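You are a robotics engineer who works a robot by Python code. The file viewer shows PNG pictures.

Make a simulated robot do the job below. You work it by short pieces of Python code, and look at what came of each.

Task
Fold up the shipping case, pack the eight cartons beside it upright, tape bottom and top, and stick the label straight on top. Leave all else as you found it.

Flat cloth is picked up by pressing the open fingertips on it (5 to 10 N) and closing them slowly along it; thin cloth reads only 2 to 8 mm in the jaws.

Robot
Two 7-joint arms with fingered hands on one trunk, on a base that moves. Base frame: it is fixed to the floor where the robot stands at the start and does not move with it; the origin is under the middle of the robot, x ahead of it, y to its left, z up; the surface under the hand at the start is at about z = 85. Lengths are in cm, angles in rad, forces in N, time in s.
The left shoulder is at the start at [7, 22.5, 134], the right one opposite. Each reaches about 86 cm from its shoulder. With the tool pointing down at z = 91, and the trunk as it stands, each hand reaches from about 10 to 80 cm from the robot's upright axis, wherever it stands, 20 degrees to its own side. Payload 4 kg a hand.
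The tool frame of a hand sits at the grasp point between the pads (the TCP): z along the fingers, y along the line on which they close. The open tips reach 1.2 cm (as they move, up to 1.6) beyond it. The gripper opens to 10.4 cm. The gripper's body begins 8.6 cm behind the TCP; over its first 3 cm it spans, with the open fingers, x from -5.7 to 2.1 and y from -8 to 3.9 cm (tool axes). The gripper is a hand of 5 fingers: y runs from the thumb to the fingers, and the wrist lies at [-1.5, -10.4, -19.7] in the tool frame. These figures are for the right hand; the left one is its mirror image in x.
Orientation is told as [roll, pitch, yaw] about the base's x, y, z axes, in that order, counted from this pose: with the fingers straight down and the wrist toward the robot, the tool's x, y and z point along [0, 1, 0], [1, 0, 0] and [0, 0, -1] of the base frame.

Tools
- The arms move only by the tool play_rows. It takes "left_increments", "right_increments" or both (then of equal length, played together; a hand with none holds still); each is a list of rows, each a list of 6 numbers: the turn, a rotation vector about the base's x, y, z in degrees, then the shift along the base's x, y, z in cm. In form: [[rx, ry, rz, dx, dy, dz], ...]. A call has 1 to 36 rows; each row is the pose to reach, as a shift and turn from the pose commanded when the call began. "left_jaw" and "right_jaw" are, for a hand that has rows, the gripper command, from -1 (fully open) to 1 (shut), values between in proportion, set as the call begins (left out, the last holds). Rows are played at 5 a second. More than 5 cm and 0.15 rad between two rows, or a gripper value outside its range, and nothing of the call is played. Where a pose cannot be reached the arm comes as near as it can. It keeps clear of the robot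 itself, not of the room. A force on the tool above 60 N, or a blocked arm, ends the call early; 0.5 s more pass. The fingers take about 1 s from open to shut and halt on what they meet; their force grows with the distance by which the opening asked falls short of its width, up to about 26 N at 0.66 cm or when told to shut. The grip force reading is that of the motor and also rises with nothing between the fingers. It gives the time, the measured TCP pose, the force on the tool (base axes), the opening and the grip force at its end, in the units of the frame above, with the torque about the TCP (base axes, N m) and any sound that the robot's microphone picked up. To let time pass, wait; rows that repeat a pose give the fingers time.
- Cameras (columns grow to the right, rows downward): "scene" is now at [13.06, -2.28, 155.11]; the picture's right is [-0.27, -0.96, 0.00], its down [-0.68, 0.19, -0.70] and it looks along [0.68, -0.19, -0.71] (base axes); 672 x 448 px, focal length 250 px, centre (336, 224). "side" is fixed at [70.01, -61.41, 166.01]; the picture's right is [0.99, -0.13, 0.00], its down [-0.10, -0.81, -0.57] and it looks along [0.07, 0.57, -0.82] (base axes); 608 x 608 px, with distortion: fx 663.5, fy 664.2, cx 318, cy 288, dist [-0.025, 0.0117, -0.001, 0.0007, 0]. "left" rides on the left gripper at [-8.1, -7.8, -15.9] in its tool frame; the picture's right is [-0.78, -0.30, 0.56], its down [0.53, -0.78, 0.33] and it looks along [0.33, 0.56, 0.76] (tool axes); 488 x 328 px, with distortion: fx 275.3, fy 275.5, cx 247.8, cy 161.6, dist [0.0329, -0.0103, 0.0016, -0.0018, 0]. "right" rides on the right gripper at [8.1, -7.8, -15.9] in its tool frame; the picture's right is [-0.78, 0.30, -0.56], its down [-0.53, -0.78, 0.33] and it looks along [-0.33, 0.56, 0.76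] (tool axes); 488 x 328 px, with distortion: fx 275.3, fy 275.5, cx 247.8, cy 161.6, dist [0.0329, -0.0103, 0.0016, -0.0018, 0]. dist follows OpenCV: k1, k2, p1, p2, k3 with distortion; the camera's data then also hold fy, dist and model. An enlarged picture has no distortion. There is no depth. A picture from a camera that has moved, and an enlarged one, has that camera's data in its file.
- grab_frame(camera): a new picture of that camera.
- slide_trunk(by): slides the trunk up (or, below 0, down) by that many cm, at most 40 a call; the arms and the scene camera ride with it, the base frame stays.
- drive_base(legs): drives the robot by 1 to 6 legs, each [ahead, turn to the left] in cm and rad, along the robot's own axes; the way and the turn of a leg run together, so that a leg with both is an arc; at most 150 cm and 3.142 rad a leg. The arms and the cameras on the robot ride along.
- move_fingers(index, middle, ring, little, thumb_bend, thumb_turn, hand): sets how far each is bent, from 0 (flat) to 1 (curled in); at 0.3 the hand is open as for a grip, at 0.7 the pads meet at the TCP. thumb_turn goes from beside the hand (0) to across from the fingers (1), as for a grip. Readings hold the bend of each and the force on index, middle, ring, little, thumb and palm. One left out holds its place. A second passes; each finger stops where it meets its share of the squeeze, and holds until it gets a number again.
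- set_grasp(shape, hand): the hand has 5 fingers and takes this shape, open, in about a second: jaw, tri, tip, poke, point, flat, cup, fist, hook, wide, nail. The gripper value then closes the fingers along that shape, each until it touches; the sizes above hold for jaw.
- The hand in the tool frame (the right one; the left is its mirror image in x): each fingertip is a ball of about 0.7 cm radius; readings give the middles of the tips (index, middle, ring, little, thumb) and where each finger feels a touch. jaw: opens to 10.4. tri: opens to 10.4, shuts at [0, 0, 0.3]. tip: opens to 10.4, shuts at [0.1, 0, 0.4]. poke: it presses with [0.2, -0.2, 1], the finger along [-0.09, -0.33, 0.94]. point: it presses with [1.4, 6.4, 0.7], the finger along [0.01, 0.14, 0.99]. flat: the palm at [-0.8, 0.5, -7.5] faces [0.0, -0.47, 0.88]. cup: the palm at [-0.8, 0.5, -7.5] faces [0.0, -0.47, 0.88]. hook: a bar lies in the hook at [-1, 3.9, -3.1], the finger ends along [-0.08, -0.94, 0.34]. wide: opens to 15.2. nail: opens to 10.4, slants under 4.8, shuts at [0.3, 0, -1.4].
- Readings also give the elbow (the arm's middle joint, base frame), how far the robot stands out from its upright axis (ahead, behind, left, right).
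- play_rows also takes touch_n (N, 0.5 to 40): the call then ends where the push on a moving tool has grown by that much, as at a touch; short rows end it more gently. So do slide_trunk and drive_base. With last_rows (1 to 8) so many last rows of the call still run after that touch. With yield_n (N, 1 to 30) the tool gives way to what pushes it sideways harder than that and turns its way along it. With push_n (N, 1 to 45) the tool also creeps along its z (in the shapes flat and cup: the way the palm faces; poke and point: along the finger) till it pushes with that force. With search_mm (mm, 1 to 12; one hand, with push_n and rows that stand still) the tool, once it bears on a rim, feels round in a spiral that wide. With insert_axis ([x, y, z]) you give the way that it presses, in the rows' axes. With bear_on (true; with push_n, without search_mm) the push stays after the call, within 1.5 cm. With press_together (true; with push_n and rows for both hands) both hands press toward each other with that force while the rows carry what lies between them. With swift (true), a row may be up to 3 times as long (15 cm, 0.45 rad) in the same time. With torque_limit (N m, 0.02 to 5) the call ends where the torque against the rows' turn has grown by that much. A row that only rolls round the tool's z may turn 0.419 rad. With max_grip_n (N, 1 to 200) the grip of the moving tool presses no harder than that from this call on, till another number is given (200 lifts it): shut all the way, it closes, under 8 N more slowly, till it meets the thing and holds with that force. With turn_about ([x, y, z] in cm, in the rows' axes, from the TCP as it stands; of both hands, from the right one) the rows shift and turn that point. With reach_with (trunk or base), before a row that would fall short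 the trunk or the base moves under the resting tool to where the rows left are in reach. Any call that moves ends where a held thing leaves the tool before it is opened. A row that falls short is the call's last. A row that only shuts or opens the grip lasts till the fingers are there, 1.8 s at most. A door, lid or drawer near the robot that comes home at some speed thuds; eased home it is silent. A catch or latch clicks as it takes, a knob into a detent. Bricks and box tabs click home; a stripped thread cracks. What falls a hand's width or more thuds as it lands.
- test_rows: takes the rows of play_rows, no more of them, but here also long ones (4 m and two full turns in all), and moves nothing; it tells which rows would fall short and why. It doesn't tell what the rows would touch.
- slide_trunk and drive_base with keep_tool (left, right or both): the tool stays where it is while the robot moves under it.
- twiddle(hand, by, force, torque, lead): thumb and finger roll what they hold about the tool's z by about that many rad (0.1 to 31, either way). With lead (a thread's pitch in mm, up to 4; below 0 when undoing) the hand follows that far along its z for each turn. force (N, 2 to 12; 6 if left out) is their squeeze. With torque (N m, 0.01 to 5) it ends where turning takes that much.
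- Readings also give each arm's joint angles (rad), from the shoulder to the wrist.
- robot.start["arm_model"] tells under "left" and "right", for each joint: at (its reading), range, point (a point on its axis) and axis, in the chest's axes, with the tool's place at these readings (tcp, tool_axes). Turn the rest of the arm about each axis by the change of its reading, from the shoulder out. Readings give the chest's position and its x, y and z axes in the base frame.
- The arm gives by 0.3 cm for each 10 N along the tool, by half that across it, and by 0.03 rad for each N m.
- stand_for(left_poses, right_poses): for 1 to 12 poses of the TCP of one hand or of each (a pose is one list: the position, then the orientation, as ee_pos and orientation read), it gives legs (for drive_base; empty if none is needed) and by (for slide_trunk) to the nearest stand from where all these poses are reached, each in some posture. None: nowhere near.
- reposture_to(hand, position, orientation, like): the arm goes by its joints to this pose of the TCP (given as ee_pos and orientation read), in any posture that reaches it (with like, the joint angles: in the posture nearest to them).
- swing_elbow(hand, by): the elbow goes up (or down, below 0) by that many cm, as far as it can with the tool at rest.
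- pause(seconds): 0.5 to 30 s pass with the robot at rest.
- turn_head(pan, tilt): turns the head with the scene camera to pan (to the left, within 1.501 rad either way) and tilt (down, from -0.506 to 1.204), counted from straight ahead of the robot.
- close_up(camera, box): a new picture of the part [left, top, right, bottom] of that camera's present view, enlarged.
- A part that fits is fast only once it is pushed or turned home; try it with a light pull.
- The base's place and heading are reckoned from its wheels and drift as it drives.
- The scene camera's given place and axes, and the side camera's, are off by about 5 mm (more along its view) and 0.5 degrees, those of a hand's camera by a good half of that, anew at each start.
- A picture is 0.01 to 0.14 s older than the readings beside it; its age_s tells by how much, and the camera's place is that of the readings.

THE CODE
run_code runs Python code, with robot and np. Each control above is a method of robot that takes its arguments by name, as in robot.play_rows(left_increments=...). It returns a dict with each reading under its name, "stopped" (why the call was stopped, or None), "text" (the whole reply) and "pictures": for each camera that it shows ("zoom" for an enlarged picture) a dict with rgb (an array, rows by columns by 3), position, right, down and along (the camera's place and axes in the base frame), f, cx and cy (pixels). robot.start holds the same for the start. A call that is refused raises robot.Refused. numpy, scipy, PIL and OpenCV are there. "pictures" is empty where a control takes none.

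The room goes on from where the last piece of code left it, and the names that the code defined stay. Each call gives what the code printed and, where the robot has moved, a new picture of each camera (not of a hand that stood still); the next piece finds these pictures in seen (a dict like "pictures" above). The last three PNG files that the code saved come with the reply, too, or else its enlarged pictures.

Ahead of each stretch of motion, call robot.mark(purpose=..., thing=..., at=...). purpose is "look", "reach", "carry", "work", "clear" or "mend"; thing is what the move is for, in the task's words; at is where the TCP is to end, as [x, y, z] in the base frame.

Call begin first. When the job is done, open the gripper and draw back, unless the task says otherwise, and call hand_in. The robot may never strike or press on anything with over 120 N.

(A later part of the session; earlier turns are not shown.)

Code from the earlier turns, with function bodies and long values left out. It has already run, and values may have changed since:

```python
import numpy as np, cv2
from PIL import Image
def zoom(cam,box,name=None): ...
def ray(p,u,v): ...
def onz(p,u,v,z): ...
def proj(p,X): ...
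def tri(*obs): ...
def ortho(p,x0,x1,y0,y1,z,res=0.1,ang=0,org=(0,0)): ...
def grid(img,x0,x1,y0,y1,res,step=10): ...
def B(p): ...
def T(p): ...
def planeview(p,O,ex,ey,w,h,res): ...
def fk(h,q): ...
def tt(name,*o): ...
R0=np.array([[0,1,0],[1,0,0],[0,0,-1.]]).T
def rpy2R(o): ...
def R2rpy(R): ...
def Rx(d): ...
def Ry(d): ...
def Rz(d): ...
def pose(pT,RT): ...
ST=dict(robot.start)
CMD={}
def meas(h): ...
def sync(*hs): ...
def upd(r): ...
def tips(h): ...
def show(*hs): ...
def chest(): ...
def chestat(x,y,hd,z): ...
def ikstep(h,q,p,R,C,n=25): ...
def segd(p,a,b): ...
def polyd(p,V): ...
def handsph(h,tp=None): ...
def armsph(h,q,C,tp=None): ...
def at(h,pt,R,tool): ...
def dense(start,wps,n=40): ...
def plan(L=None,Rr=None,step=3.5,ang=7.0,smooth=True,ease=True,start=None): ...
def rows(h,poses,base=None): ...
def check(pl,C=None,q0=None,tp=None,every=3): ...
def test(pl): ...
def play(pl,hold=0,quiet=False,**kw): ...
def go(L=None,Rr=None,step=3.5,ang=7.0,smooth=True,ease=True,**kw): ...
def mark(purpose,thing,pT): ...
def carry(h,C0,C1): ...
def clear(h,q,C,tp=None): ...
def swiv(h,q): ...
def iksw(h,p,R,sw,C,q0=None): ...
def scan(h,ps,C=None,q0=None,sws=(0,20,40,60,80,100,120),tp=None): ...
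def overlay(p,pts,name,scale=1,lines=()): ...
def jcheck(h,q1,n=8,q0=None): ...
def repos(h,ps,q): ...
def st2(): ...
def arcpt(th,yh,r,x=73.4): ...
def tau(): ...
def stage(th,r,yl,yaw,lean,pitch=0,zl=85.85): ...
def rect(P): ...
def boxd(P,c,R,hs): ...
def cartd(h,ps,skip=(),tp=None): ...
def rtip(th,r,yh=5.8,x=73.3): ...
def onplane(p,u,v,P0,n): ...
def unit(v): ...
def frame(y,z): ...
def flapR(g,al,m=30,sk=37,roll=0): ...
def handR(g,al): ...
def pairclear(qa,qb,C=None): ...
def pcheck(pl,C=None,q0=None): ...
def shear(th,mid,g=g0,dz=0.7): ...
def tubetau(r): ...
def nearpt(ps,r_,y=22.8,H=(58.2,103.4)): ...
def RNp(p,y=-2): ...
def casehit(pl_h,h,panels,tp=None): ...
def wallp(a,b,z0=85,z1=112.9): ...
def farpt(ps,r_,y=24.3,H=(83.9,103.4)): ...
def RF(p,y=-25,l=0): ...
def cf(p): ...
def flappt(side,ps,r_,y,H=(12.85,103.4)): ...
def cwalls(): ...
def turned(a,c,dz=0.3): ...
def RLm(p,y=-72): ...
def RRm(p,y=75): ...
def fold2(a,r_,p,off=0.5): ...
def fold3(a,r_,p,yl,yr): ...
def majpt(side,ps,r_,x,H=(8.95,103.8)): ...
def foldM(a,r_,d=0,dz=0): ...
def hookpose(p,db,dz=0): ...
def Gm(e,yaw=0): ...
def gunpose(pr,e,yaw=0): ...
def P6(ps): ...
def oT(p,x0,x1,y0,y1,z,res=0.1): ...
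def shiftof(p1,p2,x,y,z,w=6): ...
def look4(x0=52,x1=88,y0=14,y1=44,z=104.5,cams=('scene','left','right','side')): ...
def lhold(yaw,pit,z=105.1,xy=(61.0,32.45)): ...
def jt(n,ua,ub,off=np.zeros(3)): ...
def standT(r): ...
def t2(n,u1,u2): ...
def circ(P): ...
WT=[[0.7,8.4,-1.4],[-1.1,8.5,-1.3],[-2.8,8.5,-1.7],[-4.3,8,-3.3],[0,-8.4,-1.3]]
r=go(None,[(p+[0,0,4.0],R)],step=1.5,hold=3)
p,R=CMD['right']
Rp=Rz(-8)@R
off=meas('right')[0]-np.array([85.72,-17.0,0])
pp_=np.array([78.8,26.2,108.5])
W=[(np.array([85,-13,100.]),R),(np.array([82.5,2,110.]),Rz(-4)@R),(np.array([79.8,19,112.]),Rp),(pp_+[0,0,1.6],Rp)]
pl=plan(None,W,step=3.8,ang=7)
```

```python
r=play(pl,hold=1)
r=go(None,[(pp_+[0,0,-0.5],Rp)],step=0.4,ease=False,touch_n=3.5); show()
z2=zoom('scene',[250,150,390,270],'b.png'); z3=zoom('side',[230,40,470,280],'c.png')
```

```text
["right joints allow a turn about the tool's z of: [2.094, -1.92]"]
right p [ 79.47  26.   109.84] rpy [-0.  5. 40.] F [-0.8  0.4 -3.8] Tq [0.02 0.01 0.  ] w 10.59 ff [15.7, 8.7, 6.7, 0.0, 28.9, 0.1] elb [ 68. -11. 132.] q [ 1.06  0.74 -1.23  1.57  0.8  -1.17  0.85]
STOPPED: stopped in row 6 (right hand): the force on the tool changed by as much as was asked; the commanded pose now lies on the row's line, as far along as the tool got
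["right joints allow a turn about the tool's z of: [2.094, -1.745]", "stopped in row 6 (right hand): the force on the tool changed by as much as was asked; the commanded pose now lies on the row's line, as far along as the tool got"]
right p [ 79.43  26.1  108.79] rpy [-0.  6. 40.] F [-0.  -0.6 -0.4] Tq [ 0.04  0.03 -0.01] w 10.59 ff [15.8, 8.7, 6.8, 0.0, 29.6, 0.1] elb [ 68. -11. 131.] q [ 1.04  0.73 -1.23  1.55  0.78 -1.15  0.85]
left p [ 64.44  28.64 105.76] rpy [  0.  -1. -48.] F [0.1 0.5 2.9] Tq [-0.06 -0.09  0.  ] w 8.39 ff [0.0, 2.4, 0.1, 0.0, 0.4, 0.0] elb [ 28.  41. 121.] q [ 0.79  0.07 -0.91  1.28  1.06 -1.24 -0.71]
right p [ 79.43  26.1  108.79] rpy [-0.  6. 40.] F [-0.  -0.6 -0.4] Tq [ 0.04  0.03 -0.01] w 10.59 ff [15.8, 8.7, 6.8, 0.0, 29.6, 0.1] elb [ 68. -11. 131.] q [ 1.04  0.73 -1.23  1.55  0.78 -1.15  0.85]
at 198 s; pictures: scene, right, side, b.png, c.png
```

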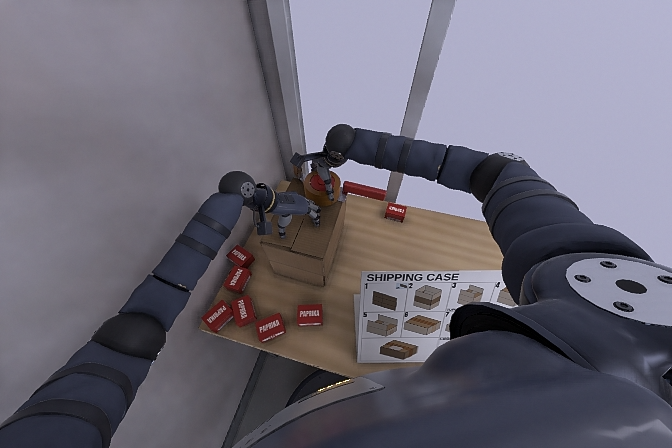

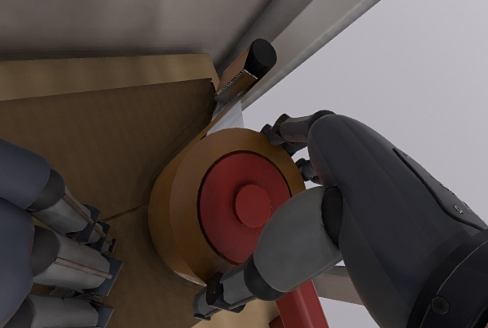

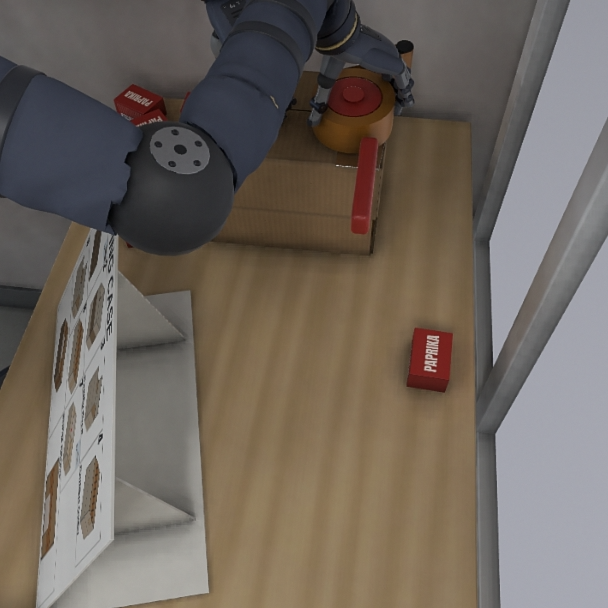

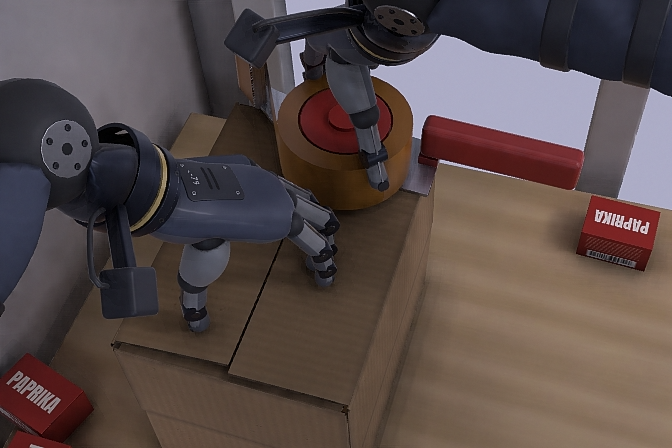

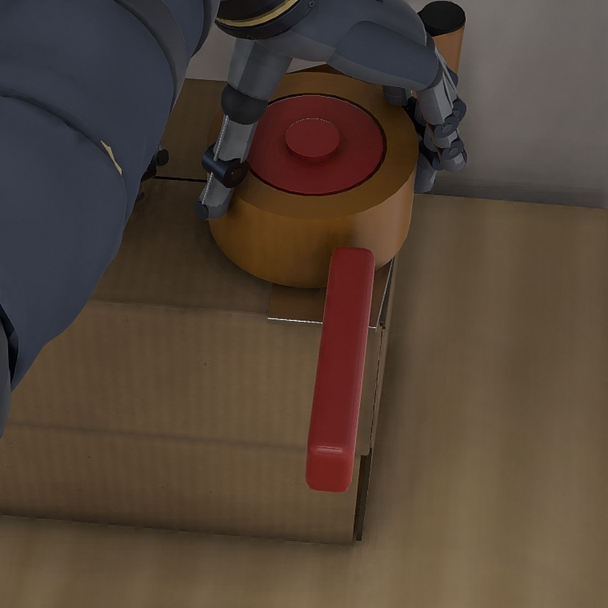

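```python
a1=tt('rear top near',(z2,577,155),(z3,310,450)); a2=tt('front top near',(z2,424,128),(z3,331,251))
HG=np.array([82.2,15.0,107.4]); GY=1.0
p,R=CMD['right']
hv=hookpose(20,2.5,6.5)
mark('reach','tape gun handle',hookpose(20,0)[0])
W=[(p+[0,0,0.1],R)]*1+[(p+[0.3,-0.8,3.2],R),(np.array([80.5,20,113.3]),Rz(20)@Ry(13)@R0),hv]
pl=plan(None,W[1:],step=3,ang=7); pl['right']=[W[0]]*2+pl['right']; check(pl,every=3); pcheck(dict(pl,left=[CMD['left']]*len(pl['right'])))
for p_,R_ in pl['right']: print((np.array(WT)@R_.T+p_)[[0,1,4]].round(1).tolist())
```

```text
rear top near [ 81.18   7.61 109.01] [0.54, 0.54]
front top near [ 80.94  20.07 109.27] [0.28, 0.28]
r 0 [ 79.  26. 109.] err 0.0 0.0 sign 15.9(7) wall 22.9(27) elb [ 68. -11. 131.] [ 1.   0.7 -1.2  1.6  0.8 -1.1  0.8]
r 3 [ 80.  25. 112.] err 0.0 0.0 sign 17.3(7) wall 23.8(18) elb [ 69. -12. 133.] [ 1.1  0.8 -1.2  1.6  0.8 -1.2  0.8]
r 6 [ 80.  20. 113.] err 0.0 0.0 sign 17.9(7) wall 25.0(18) elb [ 69. -14. 134.] [ 1.1  0.8 -1.2  1.6  0.9 -1.4  1.1]
r 9 [ 80.  16. 113.] err 0.0 0.0 sign 17.6(7) wall 27.8(18) elb [ 68. -16. 134.] [ 1.1  0.9 -1.1  1.6  1.  -1.5  1.3]
r 10 [ 80.  15. 112.] err 0.0 0.0 sign 17.5(7) wall 28.4(18) elb [ 68. -16. 134.] [ 1.1  0.9 -1.1  1.6  1.  -1.5  1.3]
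arms apart [(5.8, 30, 31), (5.8, 30, 31), (6.7, 30, 31), (8.2, 30, 31), (8.9, 25, 31), (9.8, 24, 31), (10.6, 24, 31), (11.2, 24, 31), (11.7, 24, 31), (12.3, 24, 31), (12.6, 24, 31)]
[[85.5, 32.1, 109.5], [86.7, 30.8, 109.4], [73.1, 20.8, 111.0]]
[[85.5, 32.1, 109.5], [86.7, 30.8, 109.4], [73.1, 20.8, 111.0]]
[[85.6, 31.8, 111.0], [86.8, 30.5, 110.9], [73.2, 20.6, 112.5]]
[[86.0, 30.9, 112.7], [87.2, 29.6, 112.6], [73.4, 19.9, 114.3]]
[[86.8, 28.9, 112.9], [87.9, 27.5, 112.8], [73.2, 19.3, 115.2]]
[[87.6, 26.6, 113.0], [88.5, 25.0, 112.9], [73.2, 18.4, 115.9]]
[[88.2, 24.1, 112.8], [88.9, 22.4, 112.7], [73.1, 17.5, 116.4]]
[[88.5, 21.7, 112.5], [89.0, 20.0, 112.4], [73.0, 16.7, 116.6]]
[[88.6, 19.4, 111.9], [88.9, 17.6, 111.8], [72.8, 16.0, 116.7]]
[[88.5, 17.0, 111.2], [88.6, 15.2, 111.1], [72.6, 15.2, 116.6]]
[[88.3, 15.8, 110.8], [88.4, 14.0, 110.6], [72.5, 14.8, 116.4]]
at 198 s; pictures: none, as the robot has not moved
```

```python
r=play(pl,right_jaw=-0.8)
r=upd(robot.set_grasp(shape='hook',hand='right')); show(); print(tips('right').round(2))
zh=robot.grab_frame(camera='right')['pictures']['right']
Image.fromarray(cv2.resize(zh['rgb'],None,fx=2.2,fy=2.2,interpolation=cv2.INTER_CUBIC)).save('a.png')
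z2=zoom('scene',[290,140,410,230],'b.png'); z3=zoom('side',[270,60,470,260],'c.png')
```

```text
["right joints allow a turn about the tool's z of: [1.92, -2.618]"]
right p [ 79.92  14.8  112.23] rpy [ 0. 20.  1.] F [-0.4 -0.7  0.4] Tq [-0.01  0.04 -0.03] w 13.75 ff [0.0, 0.0, 0.0, 0.0, 0.0, 0.0] elb [ 68. -17. 133.] q [ 1.05  0.91 -1.12  1.66  0.97 -1.55  1.34]
left p [ 64.43  28.65 105.74] rpy [  0.  -1. -48.] F [-1.7  0.5  3.2] Tq [-0.02 -0.11  0.03] w 8.44 ff [0.0, 2.6, 0.0, 0.0, 0.6, 0.0] elb [ 28.  41. 122.] q [ 0.79  0.07 -0.91  1.28  1.06 -1.24 -0.71]
right p [ 79.92  14.84 112.24] rpy [-0. 20.  1.] F [-0.6 -0.   0.4] Tq [ 0.   -0.02 -0.01] w 3.99 ff [0.0, 0.1, 0.0, 0.0, 0.0, 0.0] elb [ 68. -17. 133.] q [ 1.05  0.91 -1.12  1.66  0.97 -1.55  1.33]
[[ 83.6   15.73 112.63]
 [ 83.87  13.95 111.77]
 [ 83.62  12.1  112.37]
 [ 83.24  10.21 113.97]
 [ 85.85  19.78 114.5 ]]
at 203 s; pictures: scene, right, side, a.png, b.png, c.png
```

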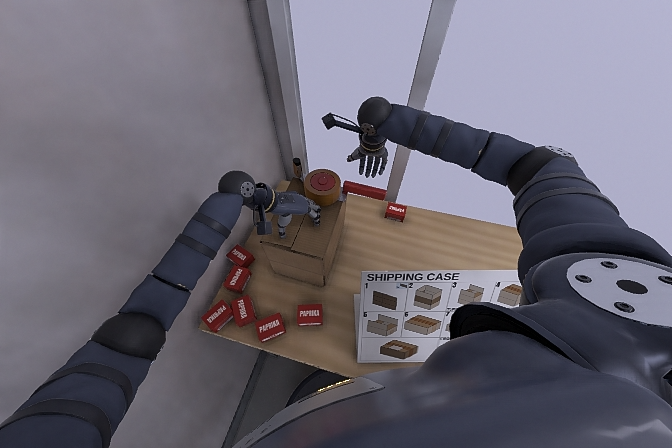

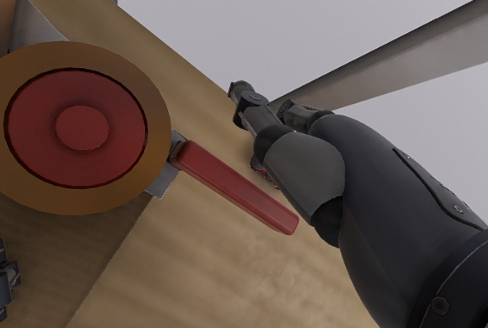

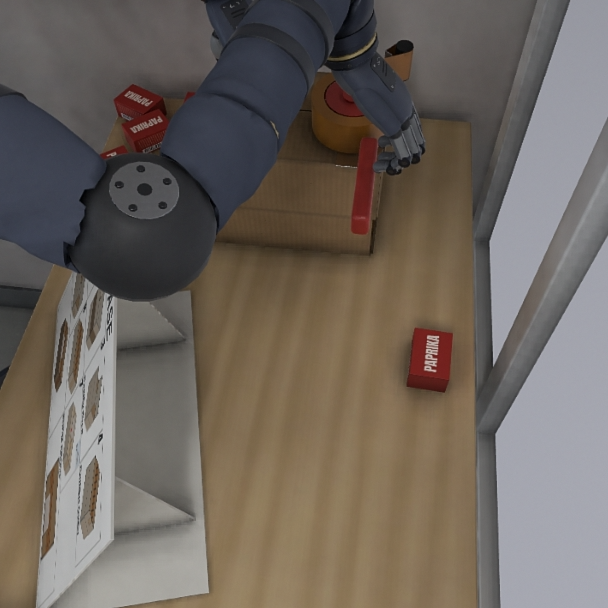

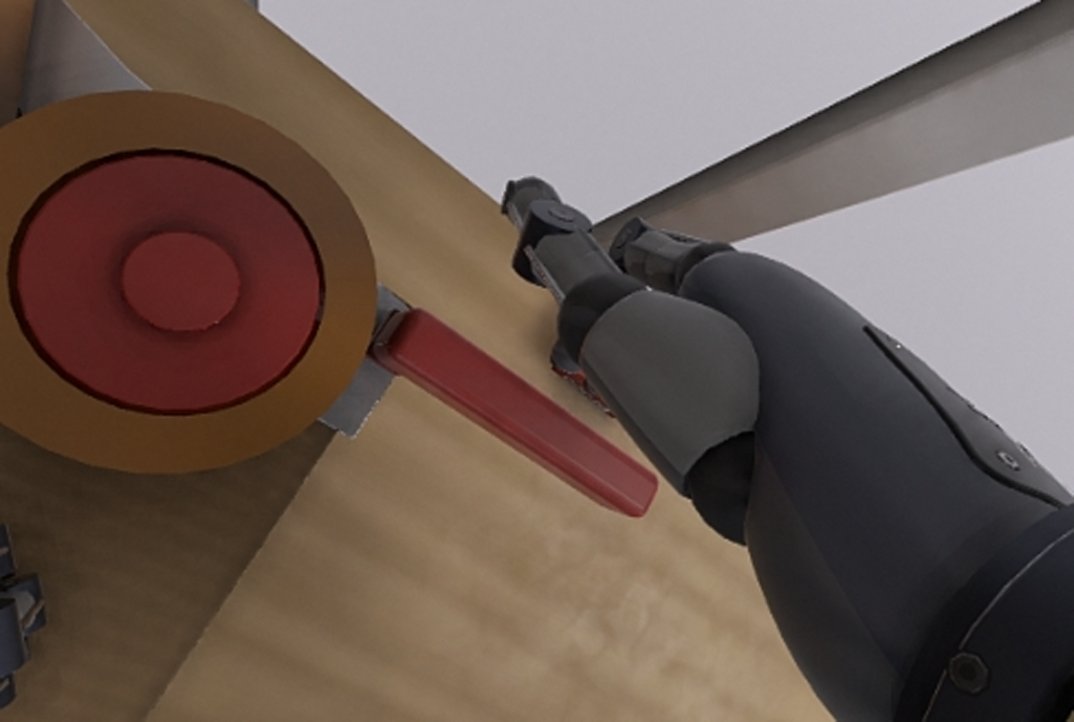

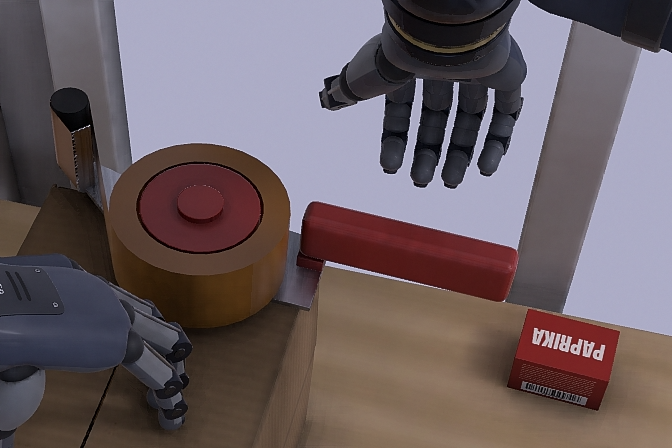

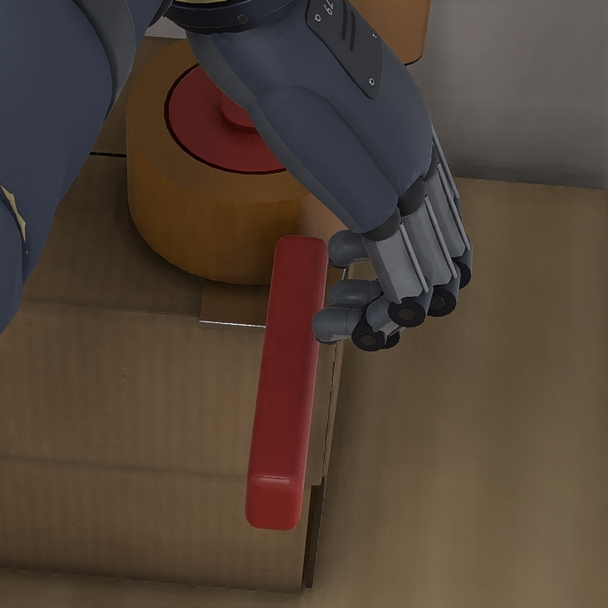

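```python
outer=[(150,91),(300,140),(377,270),(330,405),(160,474),(40,450),(40,113)]
for z in (109.6,110.0,110.4): print(z,circ([T(onz(zh,u/2.2,v/2.2,z)) for u,v in outer]))
for z in (108.7,109.1): print(z,[T(onz(zh,u/2.2,v/2.2,z)).round(2).tolist() for u,v in((415,309),(387,352),(657,474),(641,516))])
tt('rear top near',(zh,641/2.2,514/2.2),(z2,513,262),(z3,252,481)); tt('front top near',(zh,388/2.2,352/2.2),(z2,305,218),(z3,276,240)); tt('plate',(zh,354/2.2,437/2.2),(z2,309,308),(z3,200,322))
tt('rtip',(z2,457,176),(z3,333,293)); print(tips('right')[2])
```

```text
109.6 (array([79.35, 26.42,  5.5 ]), 0.1)
110.0 (array([79.32, 26.36,  5.39]), 0.1)
110.4 (array([79.29, 26.29,  5.28]), 0.1)
108.7 [[82.73, 20.42, 108.7], [80.92, 20.4, 108.7], [82.73, 8.39, 108.7], [80.9, 8.2, 108.7]]
109.1 [[82.63, 20.46, 109.1], [80.86, 20.45, 109.1], [82.64, 8.67, 109.1], [80.84, 8.48, 109.1]]
rear top near [ 81.14   7.69 108.44] [0.33, 0.46, 0.3]
front top near [ 80.95  20.23 109.16] [0.21, 0.33, 0.3]
plate [ 77.94  19.1  104.99] [0.09, 0.09, 0.1]
rtip [ 83.08  11.99 113.55] [0.37, 0.37]
[ 83.62  12.1  112.37]
at 203 s; pictures: none, as the robot has not moved
```

```python
ft=unit(np.array([0.965,0.18,0.19])); ut=np.array([0,-0.36,-0.93]); ut=unit(ut-ft*(ut@ft)); bt=np.cross(ft,ut)
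GT=np.array([bt,ft,ut]).T          # gun axes (b,f,u) in the tool frame
Gw=Rx(1.8)
Rw=Gw@GT.T
AXP=np.array([0.88,2.9,-4.0])
def seat(db,dz): return at('right',np.array([81.8+db,16.3,107.55+dz]),Rw,AXP)
for n,t in zip('imrlt',ST['right_fingertips']): print(n,(GT.T@(np.array(t)-AXP)).round(2))
W=[seat(3.2,3.0),seat(3.0,0.2),seat(1.6,-0.15),seat(0.0,-0.1)]
pl=plan(None,W,step=1.5,ang=6); check(pl,every=3)
for p_,R_ in pl['right']: print((np.array(ST['right_fingertips'])@R_.T+p_)[[0,1,3,4]].round(1).tolist())
```

```text
i [-0.45  0.48 -2.32]
m [-0.04 -1.01 -3.58]
r [-0.12 -2.97 -3.45]
l [-0.3  -5.21 -2.35]
t [1.49 4.14 0.47]
r 0 [ 80.  15. 112.] err 0.0 0.0 sign 17.1(7) wall 28.9(18) elb [ 68. -17. 133.] [ 1.   0.9 -1.1  1.7  1.  -1.5  1.3]
r 3 [ 81.  16. 108.] err 0.0 0.0 sign 15.1(7) wall 32.6(18) elb [ 67. -20. 132.] [ 0.9  1.  -1.1  1.6  1.  -1.1  1.2]
r 6 [ 80.  16. 105.] err 0.0 0.0 sign 13.9(7) wall 32.8(31) elb [ 66. -20. 131.] [ 0.8  1.  -1.1  1.6  1.  -1.1  1.3]
r 8 [ 78.  16. 105.] err 0.0 0.0 sign 13.8(7) wall 32.8(31) elb [ 66. -21. 131.] [ 0.8  1.  -1.1  1.7  0.9 -1.1  1.3]
[[83.9, 16.1, 112.1], [84.2, 14.3, 111.2], [83.6, 10.5, 113.2], [86.1, 20.1, 114.1]]
[[84.2, 16.4, 110.9], [84.6, 14.8, 109.8], [84.1, 10.8, 111.6], [86.4, 20.3, 113.2]]
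[[84.5, 16.7, 109.7], [84.8, 15.1, 108.5], [84.5, 11.0, 109.9], [86.5, 20.5, 112.3]]
[[84.6, 16.8, 108.4], [85.0, 15.4, 107.1], [84.7, 11.2, 108.3], [86.5, 20.4, 111.3]]
[[84.5, 16.9, 106.9], [84.9, 15.4, 105.6], [84.7, 11.2, 106.7], [86.5, 20.4, 109.8]]
[[84.4, 16.9, 105.6], [84.8, 15.4, 104.3], [84.5, 11.2, 105.4], [86.3, 20.4, 108.5]]
[[83.4, 16.9, 105.1], [83.8, 15.4, 103.8], [83.6, 11.2, 104.9], [85.4, 20.4, 108.0]]
[[82.0, 16.9, 105.1], [82.4, 15.4, 103.8], [82.2, 11.2, 104.9], [84.0, 20.4, 108.0]]
[[81.4, 16.9, 105.1], [81.8, 15.4, 103.8], [81.5, 11.2, 104.9], [83.3, 20.4, 108.1]]
at 203 s; pictures: none, as the robot has not moved
```

```python
W[-1]=seat(0.3,-0.1)
r=go(None,W,step=1.5,ang=6,hold=1); print(tips('right').round(2)); print([l for l in r['text'].split('\n') if 'right_touch' in l])
z2=zoom('scene',[290,140,410,230],'b.png'); z3=zoom('side',[290,90,450,250],'c.png')
```

```text
["right joints allow a turn about the tool's z of: [2.269, -2.443]"]
right p [ 78.02  15.71 104.53] rpy [17. 19. 11.] F [ 0.8 -0.9 -0.7] Tq [ 0.01  0.   -0.04] w 3.99 ff [0.3, 0.0, 0.1, 0.0, 0.6, 0.0] elb [ 66. -21. 130.] q [ 0.78  1.   -1.07  1.69  0.94 -1.07  1.32]
[[ 81.54  16.71 105.12]
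 [ 81.94  15.23 103.92]
 [ 81.72  13.4  104.13]
 [ 81.48  10.89 105.22]
 [ 83.51  20.34 108.12]]
['right_touch: [[1.0, 2.71, -1.7], -, -, -, [4.44, 2.49, -4.46]]']
at 205 s; pictures: scene, right, side, b.png, c.png
```

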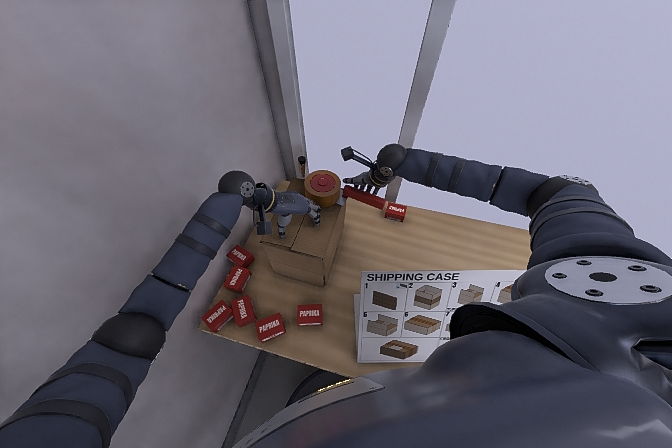

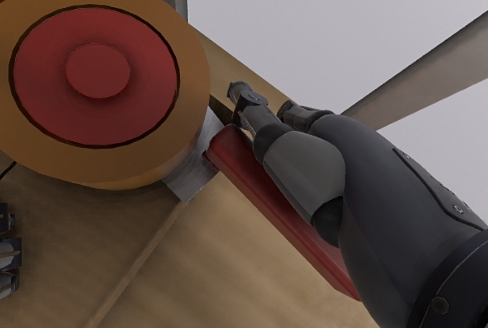

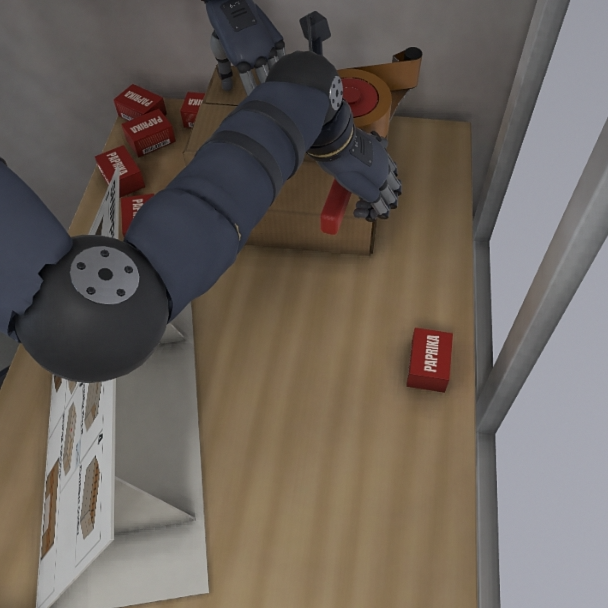

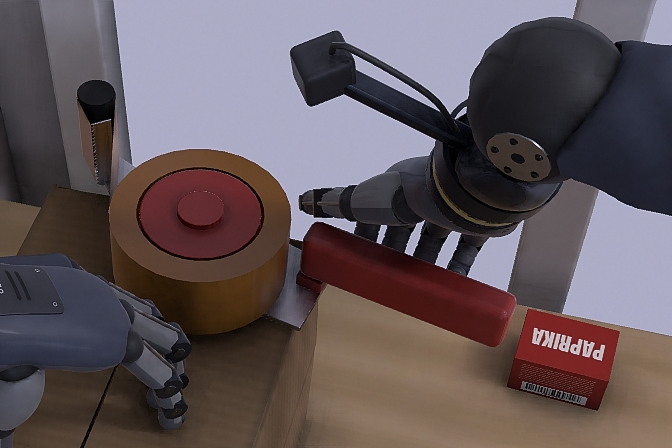

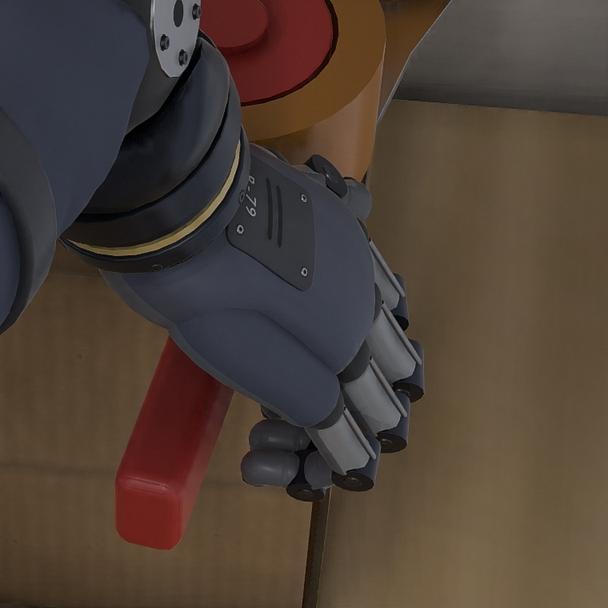

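```python
mark('mend','tape gun handle',seat(2,4.5)[0])
r=go(None,[seat(1.4,0.3),seat(1.6,4.6)],step=2,ang=6)
r=upd(robot.move_fingers(thumb_turn=1.0,thumb_bend=0.25,hand='right')); show('right'); print(ST['right_fingertips'],ST['right_bend'])
zh=robot.grab_frame(camera='right')['pictures']['right']
Image.fromarray(cv2.resize(zh['rgb'],None,fx=2.2,fy=2.2,interpolation=cv2.INTER_CUBIC)).save('a.png')
z2=zoom('scene',[290,140,410,230],'b.png'); z3=zoom('side',[290,90,450,250],'c.png')
```

```text
["right joints allow a turn about the tool's z of: [2.269, -2.443]"]
right p [ 79.31  15.76 109.04] rpy [17. 19. 11.] F [-0.4  0.7 -0.1] Tq [0.02 0.   0.02] w 3.99 ff [0.0, 0.1, 0.0, 0.0, 0.0, 0.0] elb [ 66. -21. 133.] q [ 0.86  1.02 -1.05  1.71  1.01 -1.15  1.28]
right p [ 79.29  15.73 109.03] rpy [17. 19. 11.] F [-1.5 -0.4 -0.5] Tq [-0.02  0.01  0.03] w 8.54 ff [0.1, 0.0, 0.1, 0.0, 0.0, 0.0] elb [ 66. -21. 132.] q [ 0.86  1.02 -1.05  1.71  1.01 -1.15  1.28]
[[0.79, 3.26, -1.58], [-1.0, 3.75, -0.97], [-2.67, 3.14, -1.49], [-4.75, 2.1, -2.96], [8.14, -3.43, -2.58]] [0.59, 0.52, 0.58, 0.68, 0.33, 0.37]
at 208 s; pictures: scene, right, left, side, a.png, b.png, c.png
```

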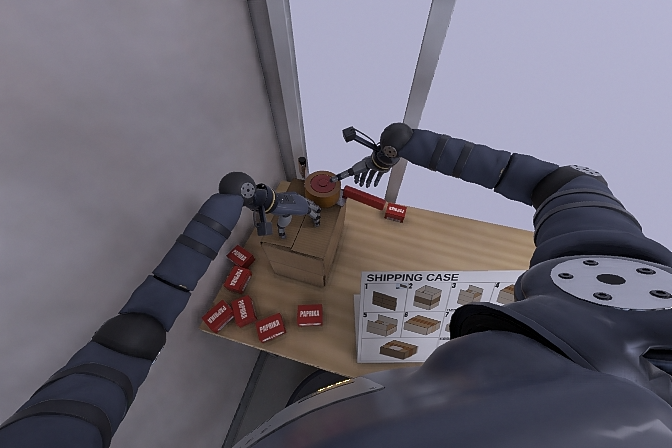

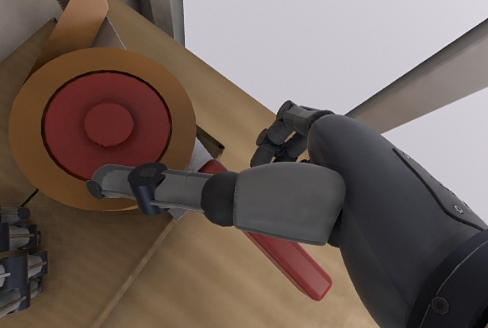

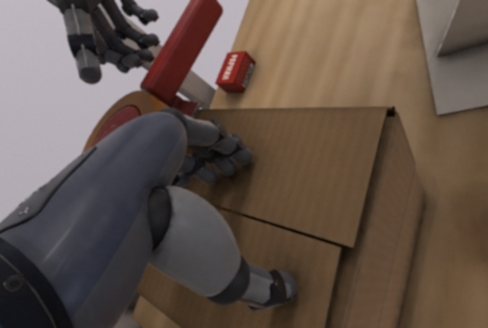

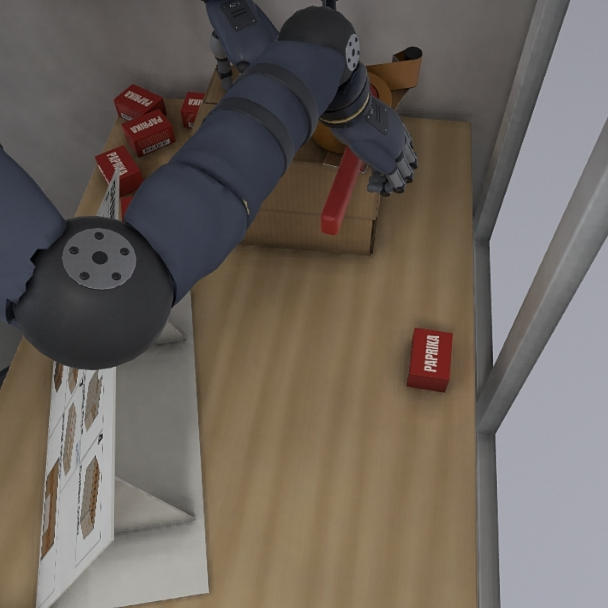

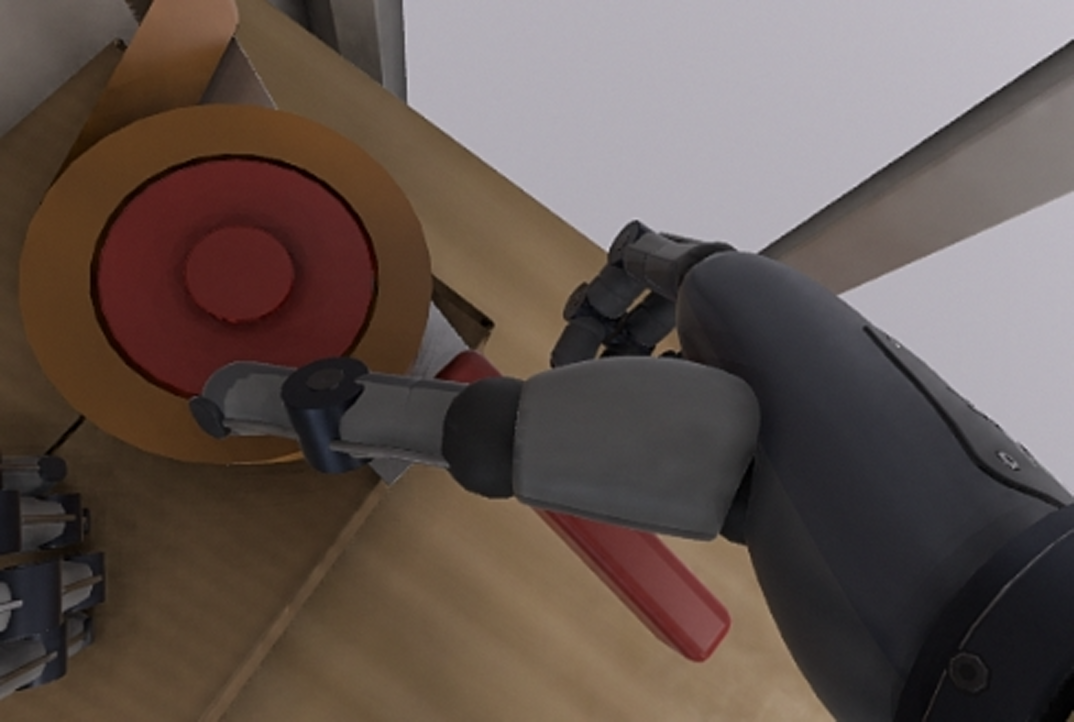

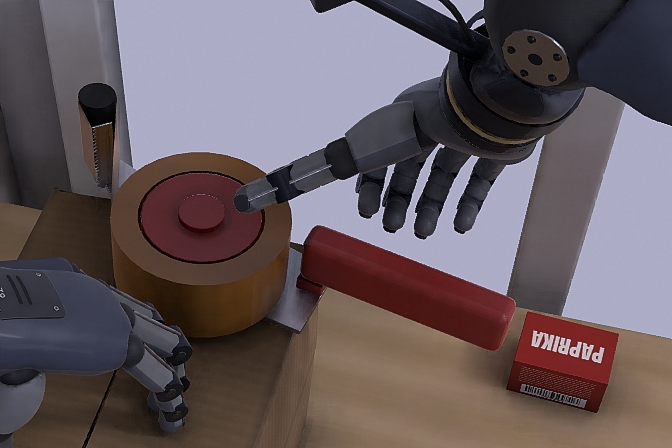

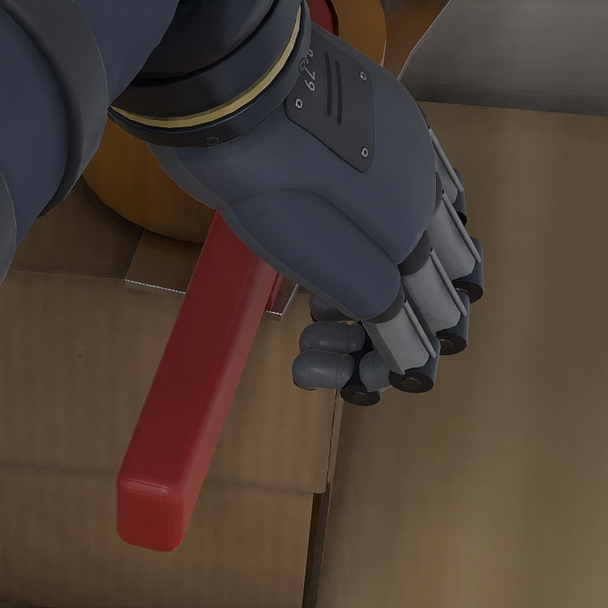

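```python
print(tips('right').round(2)); print(r['text'][:200]); print([l for l in r['text'].split('\n') if not l.startswith('left_')])
outer=[(235,104),(370,150),(431,280),(20,280),(90,150),(100,425)]
for z in (109.6,110.0,110.4): print(z,circ([T(onz(zh,u/2.2,v/2.2,z)) for u,v in outer]))
for z in (108.5,108.9): print(z,[T(onz(zh,u/2.2,v/2.2,z)).round(2).tolist() for u,v in((470,351),(729,622),(701,660),(640,530),(560,515))])
g=robot.grab_frame(camera='right')['pictures']['right']; Image.fromarray(g['rgb']).save('a.png')
```

```text
[[ 82.81  16.73 109.62]
 [ 83.21  15.25 108.42]
 [ 82.99  13.42 108.63]
 [ 82.75  10.91 109.73]
 [ 76.26  22.31 114.71]]
time: 208.0
left_ee_pos: [69.46, 12.19, 105.78]
left_orientation: [0.004, -0.014, -1.083]
left_contact_force: [0.1, -0.1, 4.6]
left_mean force: [0.13, 0.36, 4.04]
left_torque: [-0.14, -0.19, -0.03]
le
['time: 208.0', 'right_ee_pos: [80.74, -3.92, 109.03]', 'right_orientation: [0.294, 0.329, -0.048]', 'right_contact_force: [-1.5, 0.0, -0.5]', 'right_mean force: [0.14, 0.16, 0.03]', 'right_torque: [-0.02, 0.02, 0.03]', 'right_width: 8.54', 'right_grip_force: 0.0', 'right_shape: fingers', 'right_bend: [0.59, 0.52, 0.58, 0.68, 0.33, 0.37]', 'right_finger forces: [0.1, 0.0, 0.1, 0.0, 0.0, 0.0]', 'right_fingertips: [[0.79, 3.26, -1.58], [-1.0, 3.75, -0.97], [-2.67, 3.14, -1.49], [-4.75, 2.1, -2.96], [8.14, -3.43, -2.58]]', 'right_joint angles: [0.86, 1.021, -1.049, 1.707, 1.014, -1.154, 1.276]', 'right_elbow: [59.44, -36.48, 132.37]', 'trunk travel left (down, up): [-93.2, 0.8]', 'robot x, y, heading: [18.23, -1.13, 0.436]', 'stands out: [62.8, 27.0, 30.8, 57.4]', 'chest position: [18.22, -0.81, 143.68]', 'chest axes: [[0.905, 0.4254, 0.0002], [-0.4254, 0.905, 0.0], [-0.0002, -0.0001, 1.0]]', 'head pan, tilt: [-0.422, 0.951]']
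109.6 (array([79.01, 26.45,  5.52]), 0.04)
110.0 (array([78.97, 26.28,  5.41]), 0.04)
110.4 (array([78.92, 26.11,  5.29]), 0.04)
108.5 [[81.28, 19.68, 108.5], [78.92, 7.53, 108.5], [77.43, 7.8, 108.5], [79.69, 11.65, 108.5], [78.58, 14.18, 108.5]]
108.9 [[81.19, 19.66, 108.9], [78.89, 7.76, 108.9], [77.42, 8.01, 108.9], [79.63, 11.79, 108.9], [78.55, 14.27, 108.9]]
at 208 s; pictures: a.png
```

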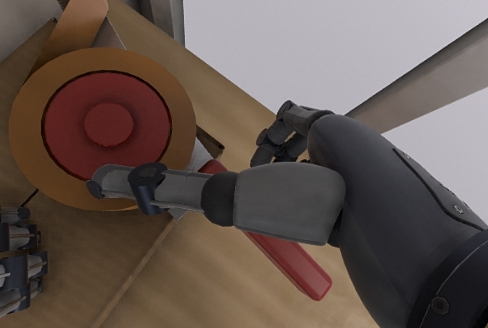

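```python
r=upd(robot.move_fingers(thumb_turn=1.0,thumb_bend=0.3,hand='right')); print(r['stopped']); print(ST['right_fingertips'],ST['right_bend'],ST['right_finger forces']); print(tips('right').round(2))
```

```text
None
[[0.79, 3.26, -1.58], [-1.0, 3.75, -0.97], [-2.67, 3.14, -1.49], [-4.75, 2.1, -2.96], [2.66, -6.24, -0.11]] [0.59, 0.52, 0.58, 0.68, 0.3, 0.81] [0.0, 0.0, 0.0, 0.1, 0.0, 0.0]
[[ 82.81  16.71 109.63]
 [ 83.22  15.23 108.43]
 [ 83.    13.4  108.64]
 [ 82.76  10.89 109.74]
 [ 73.29  17.08 111.89]]
at 209 s; pictures: scene, right, side
```

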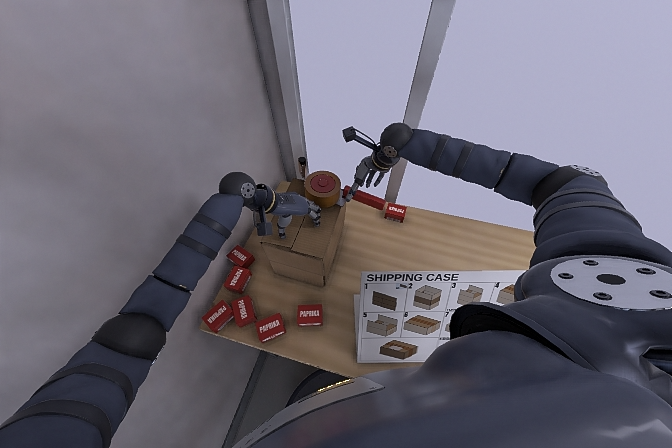

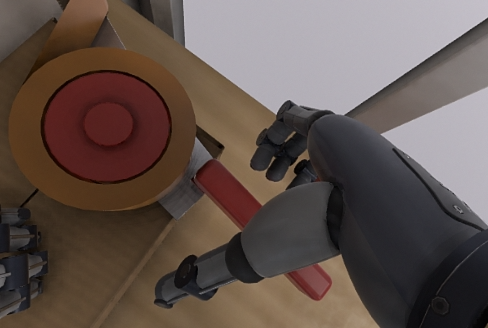

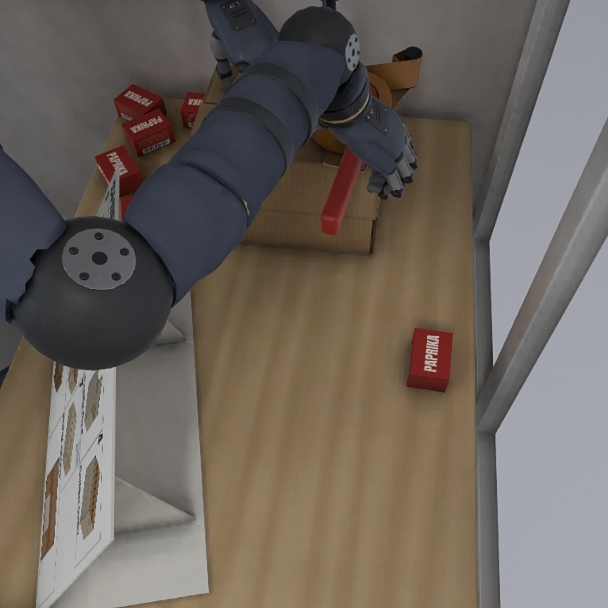

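```python
g=zoom('right',[170,140,350,310],'a.png'); zh=robot.grab_frame(camera='right')['pictures']['right']
for z in (108.5,108.9): print(z,[T(onz(zh,u,v,z)).round(2).tolist() for u,v in((214,160),(197,177),(331,283),(319,300))])
tt('rear top near',(zh,319,299),(z2,511,306),(z3,120,483)); tt('rear bottom near',(z2,494,349),(z3,121,541)); tt('front top near',(zh,198,177),(z2,306,243))
for n,t in zip('imrlt',ST['right_fingertips']): print(n,(GT.T@(np.array(t)-AXP)).round(2))
```

```text
108.5 [[81.27, 19.63, 108.5], [79.55, 19.88, 108.5], [78.9, 7.53, 108.5], [77.44, 7.75, 108.5]]
108.9 [[81.19, 19.6, 108.9], [79.49, 19.85, 108.9], [78.86, 7.75, 108.9], [77.43, 7.97, 108.9]]
rear top near [ 77.64   7.36 108.66] [0.47, 0.6, 0.41]
rear bottom near [ 77.46   7.49 105.52] [0.16, 0.16]
front top near [ 79.47  19.74 109.43] [0.02, 0.02]
i [-0.53  0.44 -2.35]
m [-0.11 -1.09 -3.5 ]
r [-0.32 -2.91 -3.23]
l [-0.54 -5.38 -2.05]
t [-10.06   0.81  -0.14]
at 209 s; pictures: a.png
```

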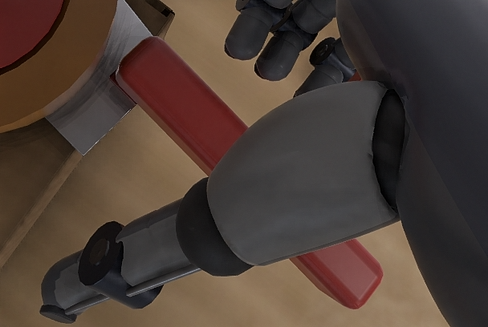

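```python
Gw=Rz(-9.5)@Rx(4.5); Rw=Gw@GT.T
def seat(db,dz): return at('right',np.array([79.72,16.3,107.2])+Gw@np.array([db,0,dz]),Rw,AXP)
W=[seat(3.1,2.0),seat(3.0,-0.4),seat(1.8,-0.65),seat(0.35,-0.6)]
mark('reach','tape gun handle',W[-1][0])
r=go(None,W,step=1.4,ang=6,hold=1); print(tips('right').round(2)); print([l for l in r['text'].split('\n') if 'right_touch' in l])
z2=zoom('scene',[290,140,410,230],'b.png'); z3=zoom('side',[290,100,450,260],'c.png'); z1=zoom('left',[40,0,280,160],'a.png')
```

```text
["right joints allow a turn about the tool's z of: [2.094, -0.698]"]
right p [ 75.93  16.35 103.4 ] rpy [20. 18.  3.] F [ 1.1 -0.7  1.7] Tq [-0.02  0.05  0.06] w 7.92 ff [0.0, 0.1, 0.0, 0.0, 0.1, 0.8] elb [ 65. -22. 130.] q [ 0.7   0.99 -1.06  1.78  0.77 -1.08  1.61]
[[ 79.56  16.74 104.06]
 [ 79.73  15.27 102.78]
 [ 79.21  13.5  102.9 ]
 [ 78.56  11.01 103.87]
 [ 70.28  16.16 105.  ]]
[]
at 211 s; pictures: scene, right, side, b.png, c.png, a.png
```

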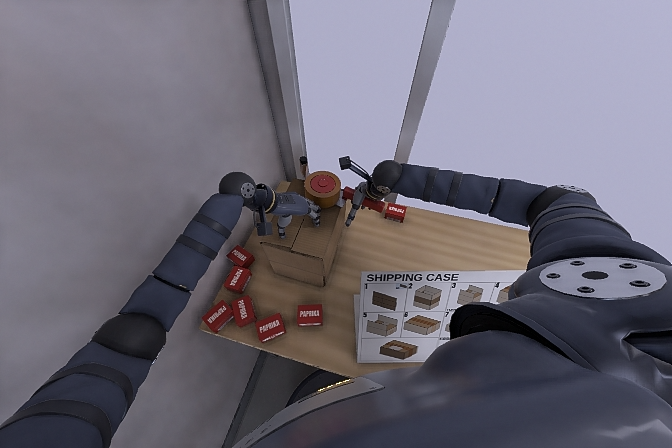

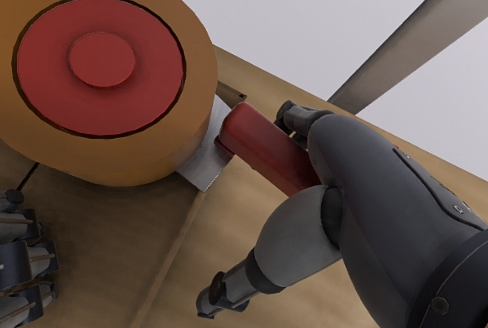

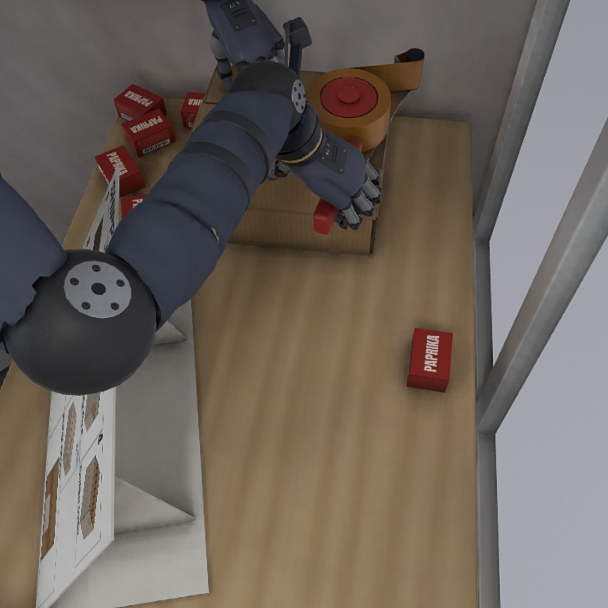

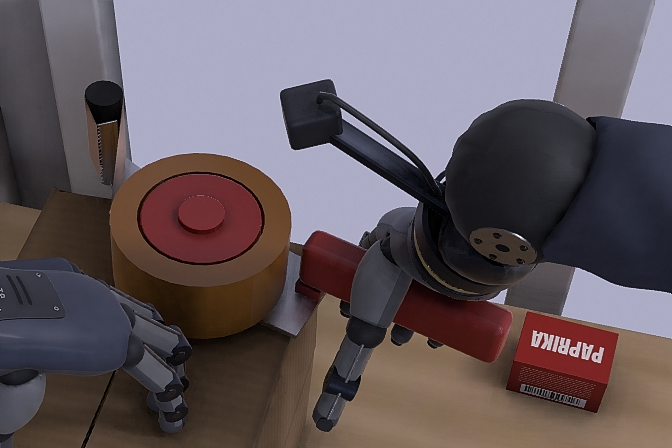

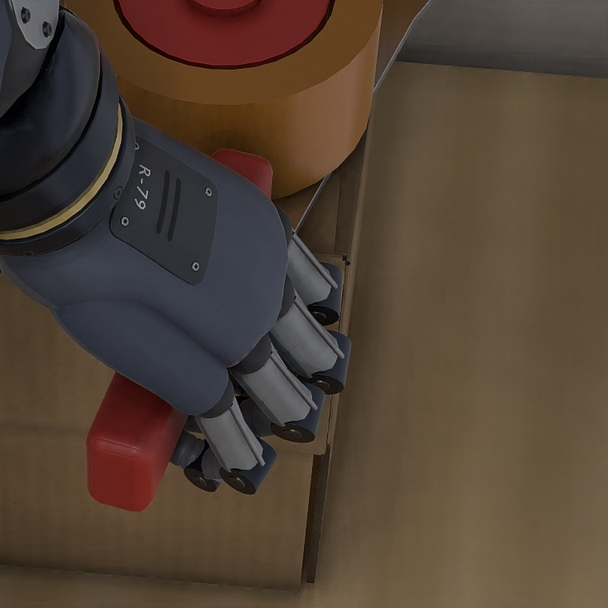

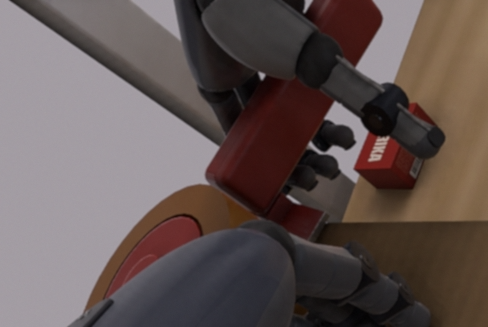

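```python
def hand(h='right'):
    print('tips',ST[h+'_fingertips']); print('bend',ST[h+'_bend'],'ff',ST[h+'_finger forces'],'grip',ST[h+'_grip_force']); print([l for l in ST['text'].split('\n') if h+'_touch' in l])
r=upd(robot.move_fingers(index=1.0,middle=1.0,ring=1.0,little=1.0,hand='right')); print(r['stopped']); show(); hand()
z2=zoom('scene',[290,140,410,230],'b.png'); z3=zoom('side',[290,100,450,260],'c.png'); z1=zoom('left',[40,0,280,160],'a.png')
```

```text
None
left p [ 64.46  28.65 105.77] rpy [  0.  -1. -48.] F [-0.8 -0.3  3.8] Tq [-0.07 -0.07  0.  ] w 8.42 ff [0.0, 3.1, 0.0, 0.0, 0.8, 0.0] elb [ 28.  41. 122.] q [ 0.79  0.07 -0.91  1.28  1.06 -1.24 -0.71]
right p [ 75.81  16.45 103.15] rpy [20. 18.  3.] F [-0.6  1.1  0.3] Tq [-0.16  0.01  0.01] w 5.67 ff [5.0, 0.0, 0.1, 0.1, 0.0, 2.4] elb [ 65. -22. 129.] q [ 0.7   0.98 -1.07  1.78  0.77 -1.08  1.61]
tips [[0.71, 0.51, -2.7], [-1.0, 0.48, -2.56], [-2.72, 0.01, -3.09], [-4.35, 0.51, -4.43], [-0.03, -6.01, 0.12]]
bend [0.8, 0.8, 0.81, 0.8, 0.34, 0.98] ff [5.0, 0.0, 0.1, 0.1, 0.0, 2.4] grip 3.3
['right_touch: [[0.9, 0.39, -3.14], -, -, -, -]']
at 212 s; pictures: scene, right, side, b.png, c.png, a.png
```

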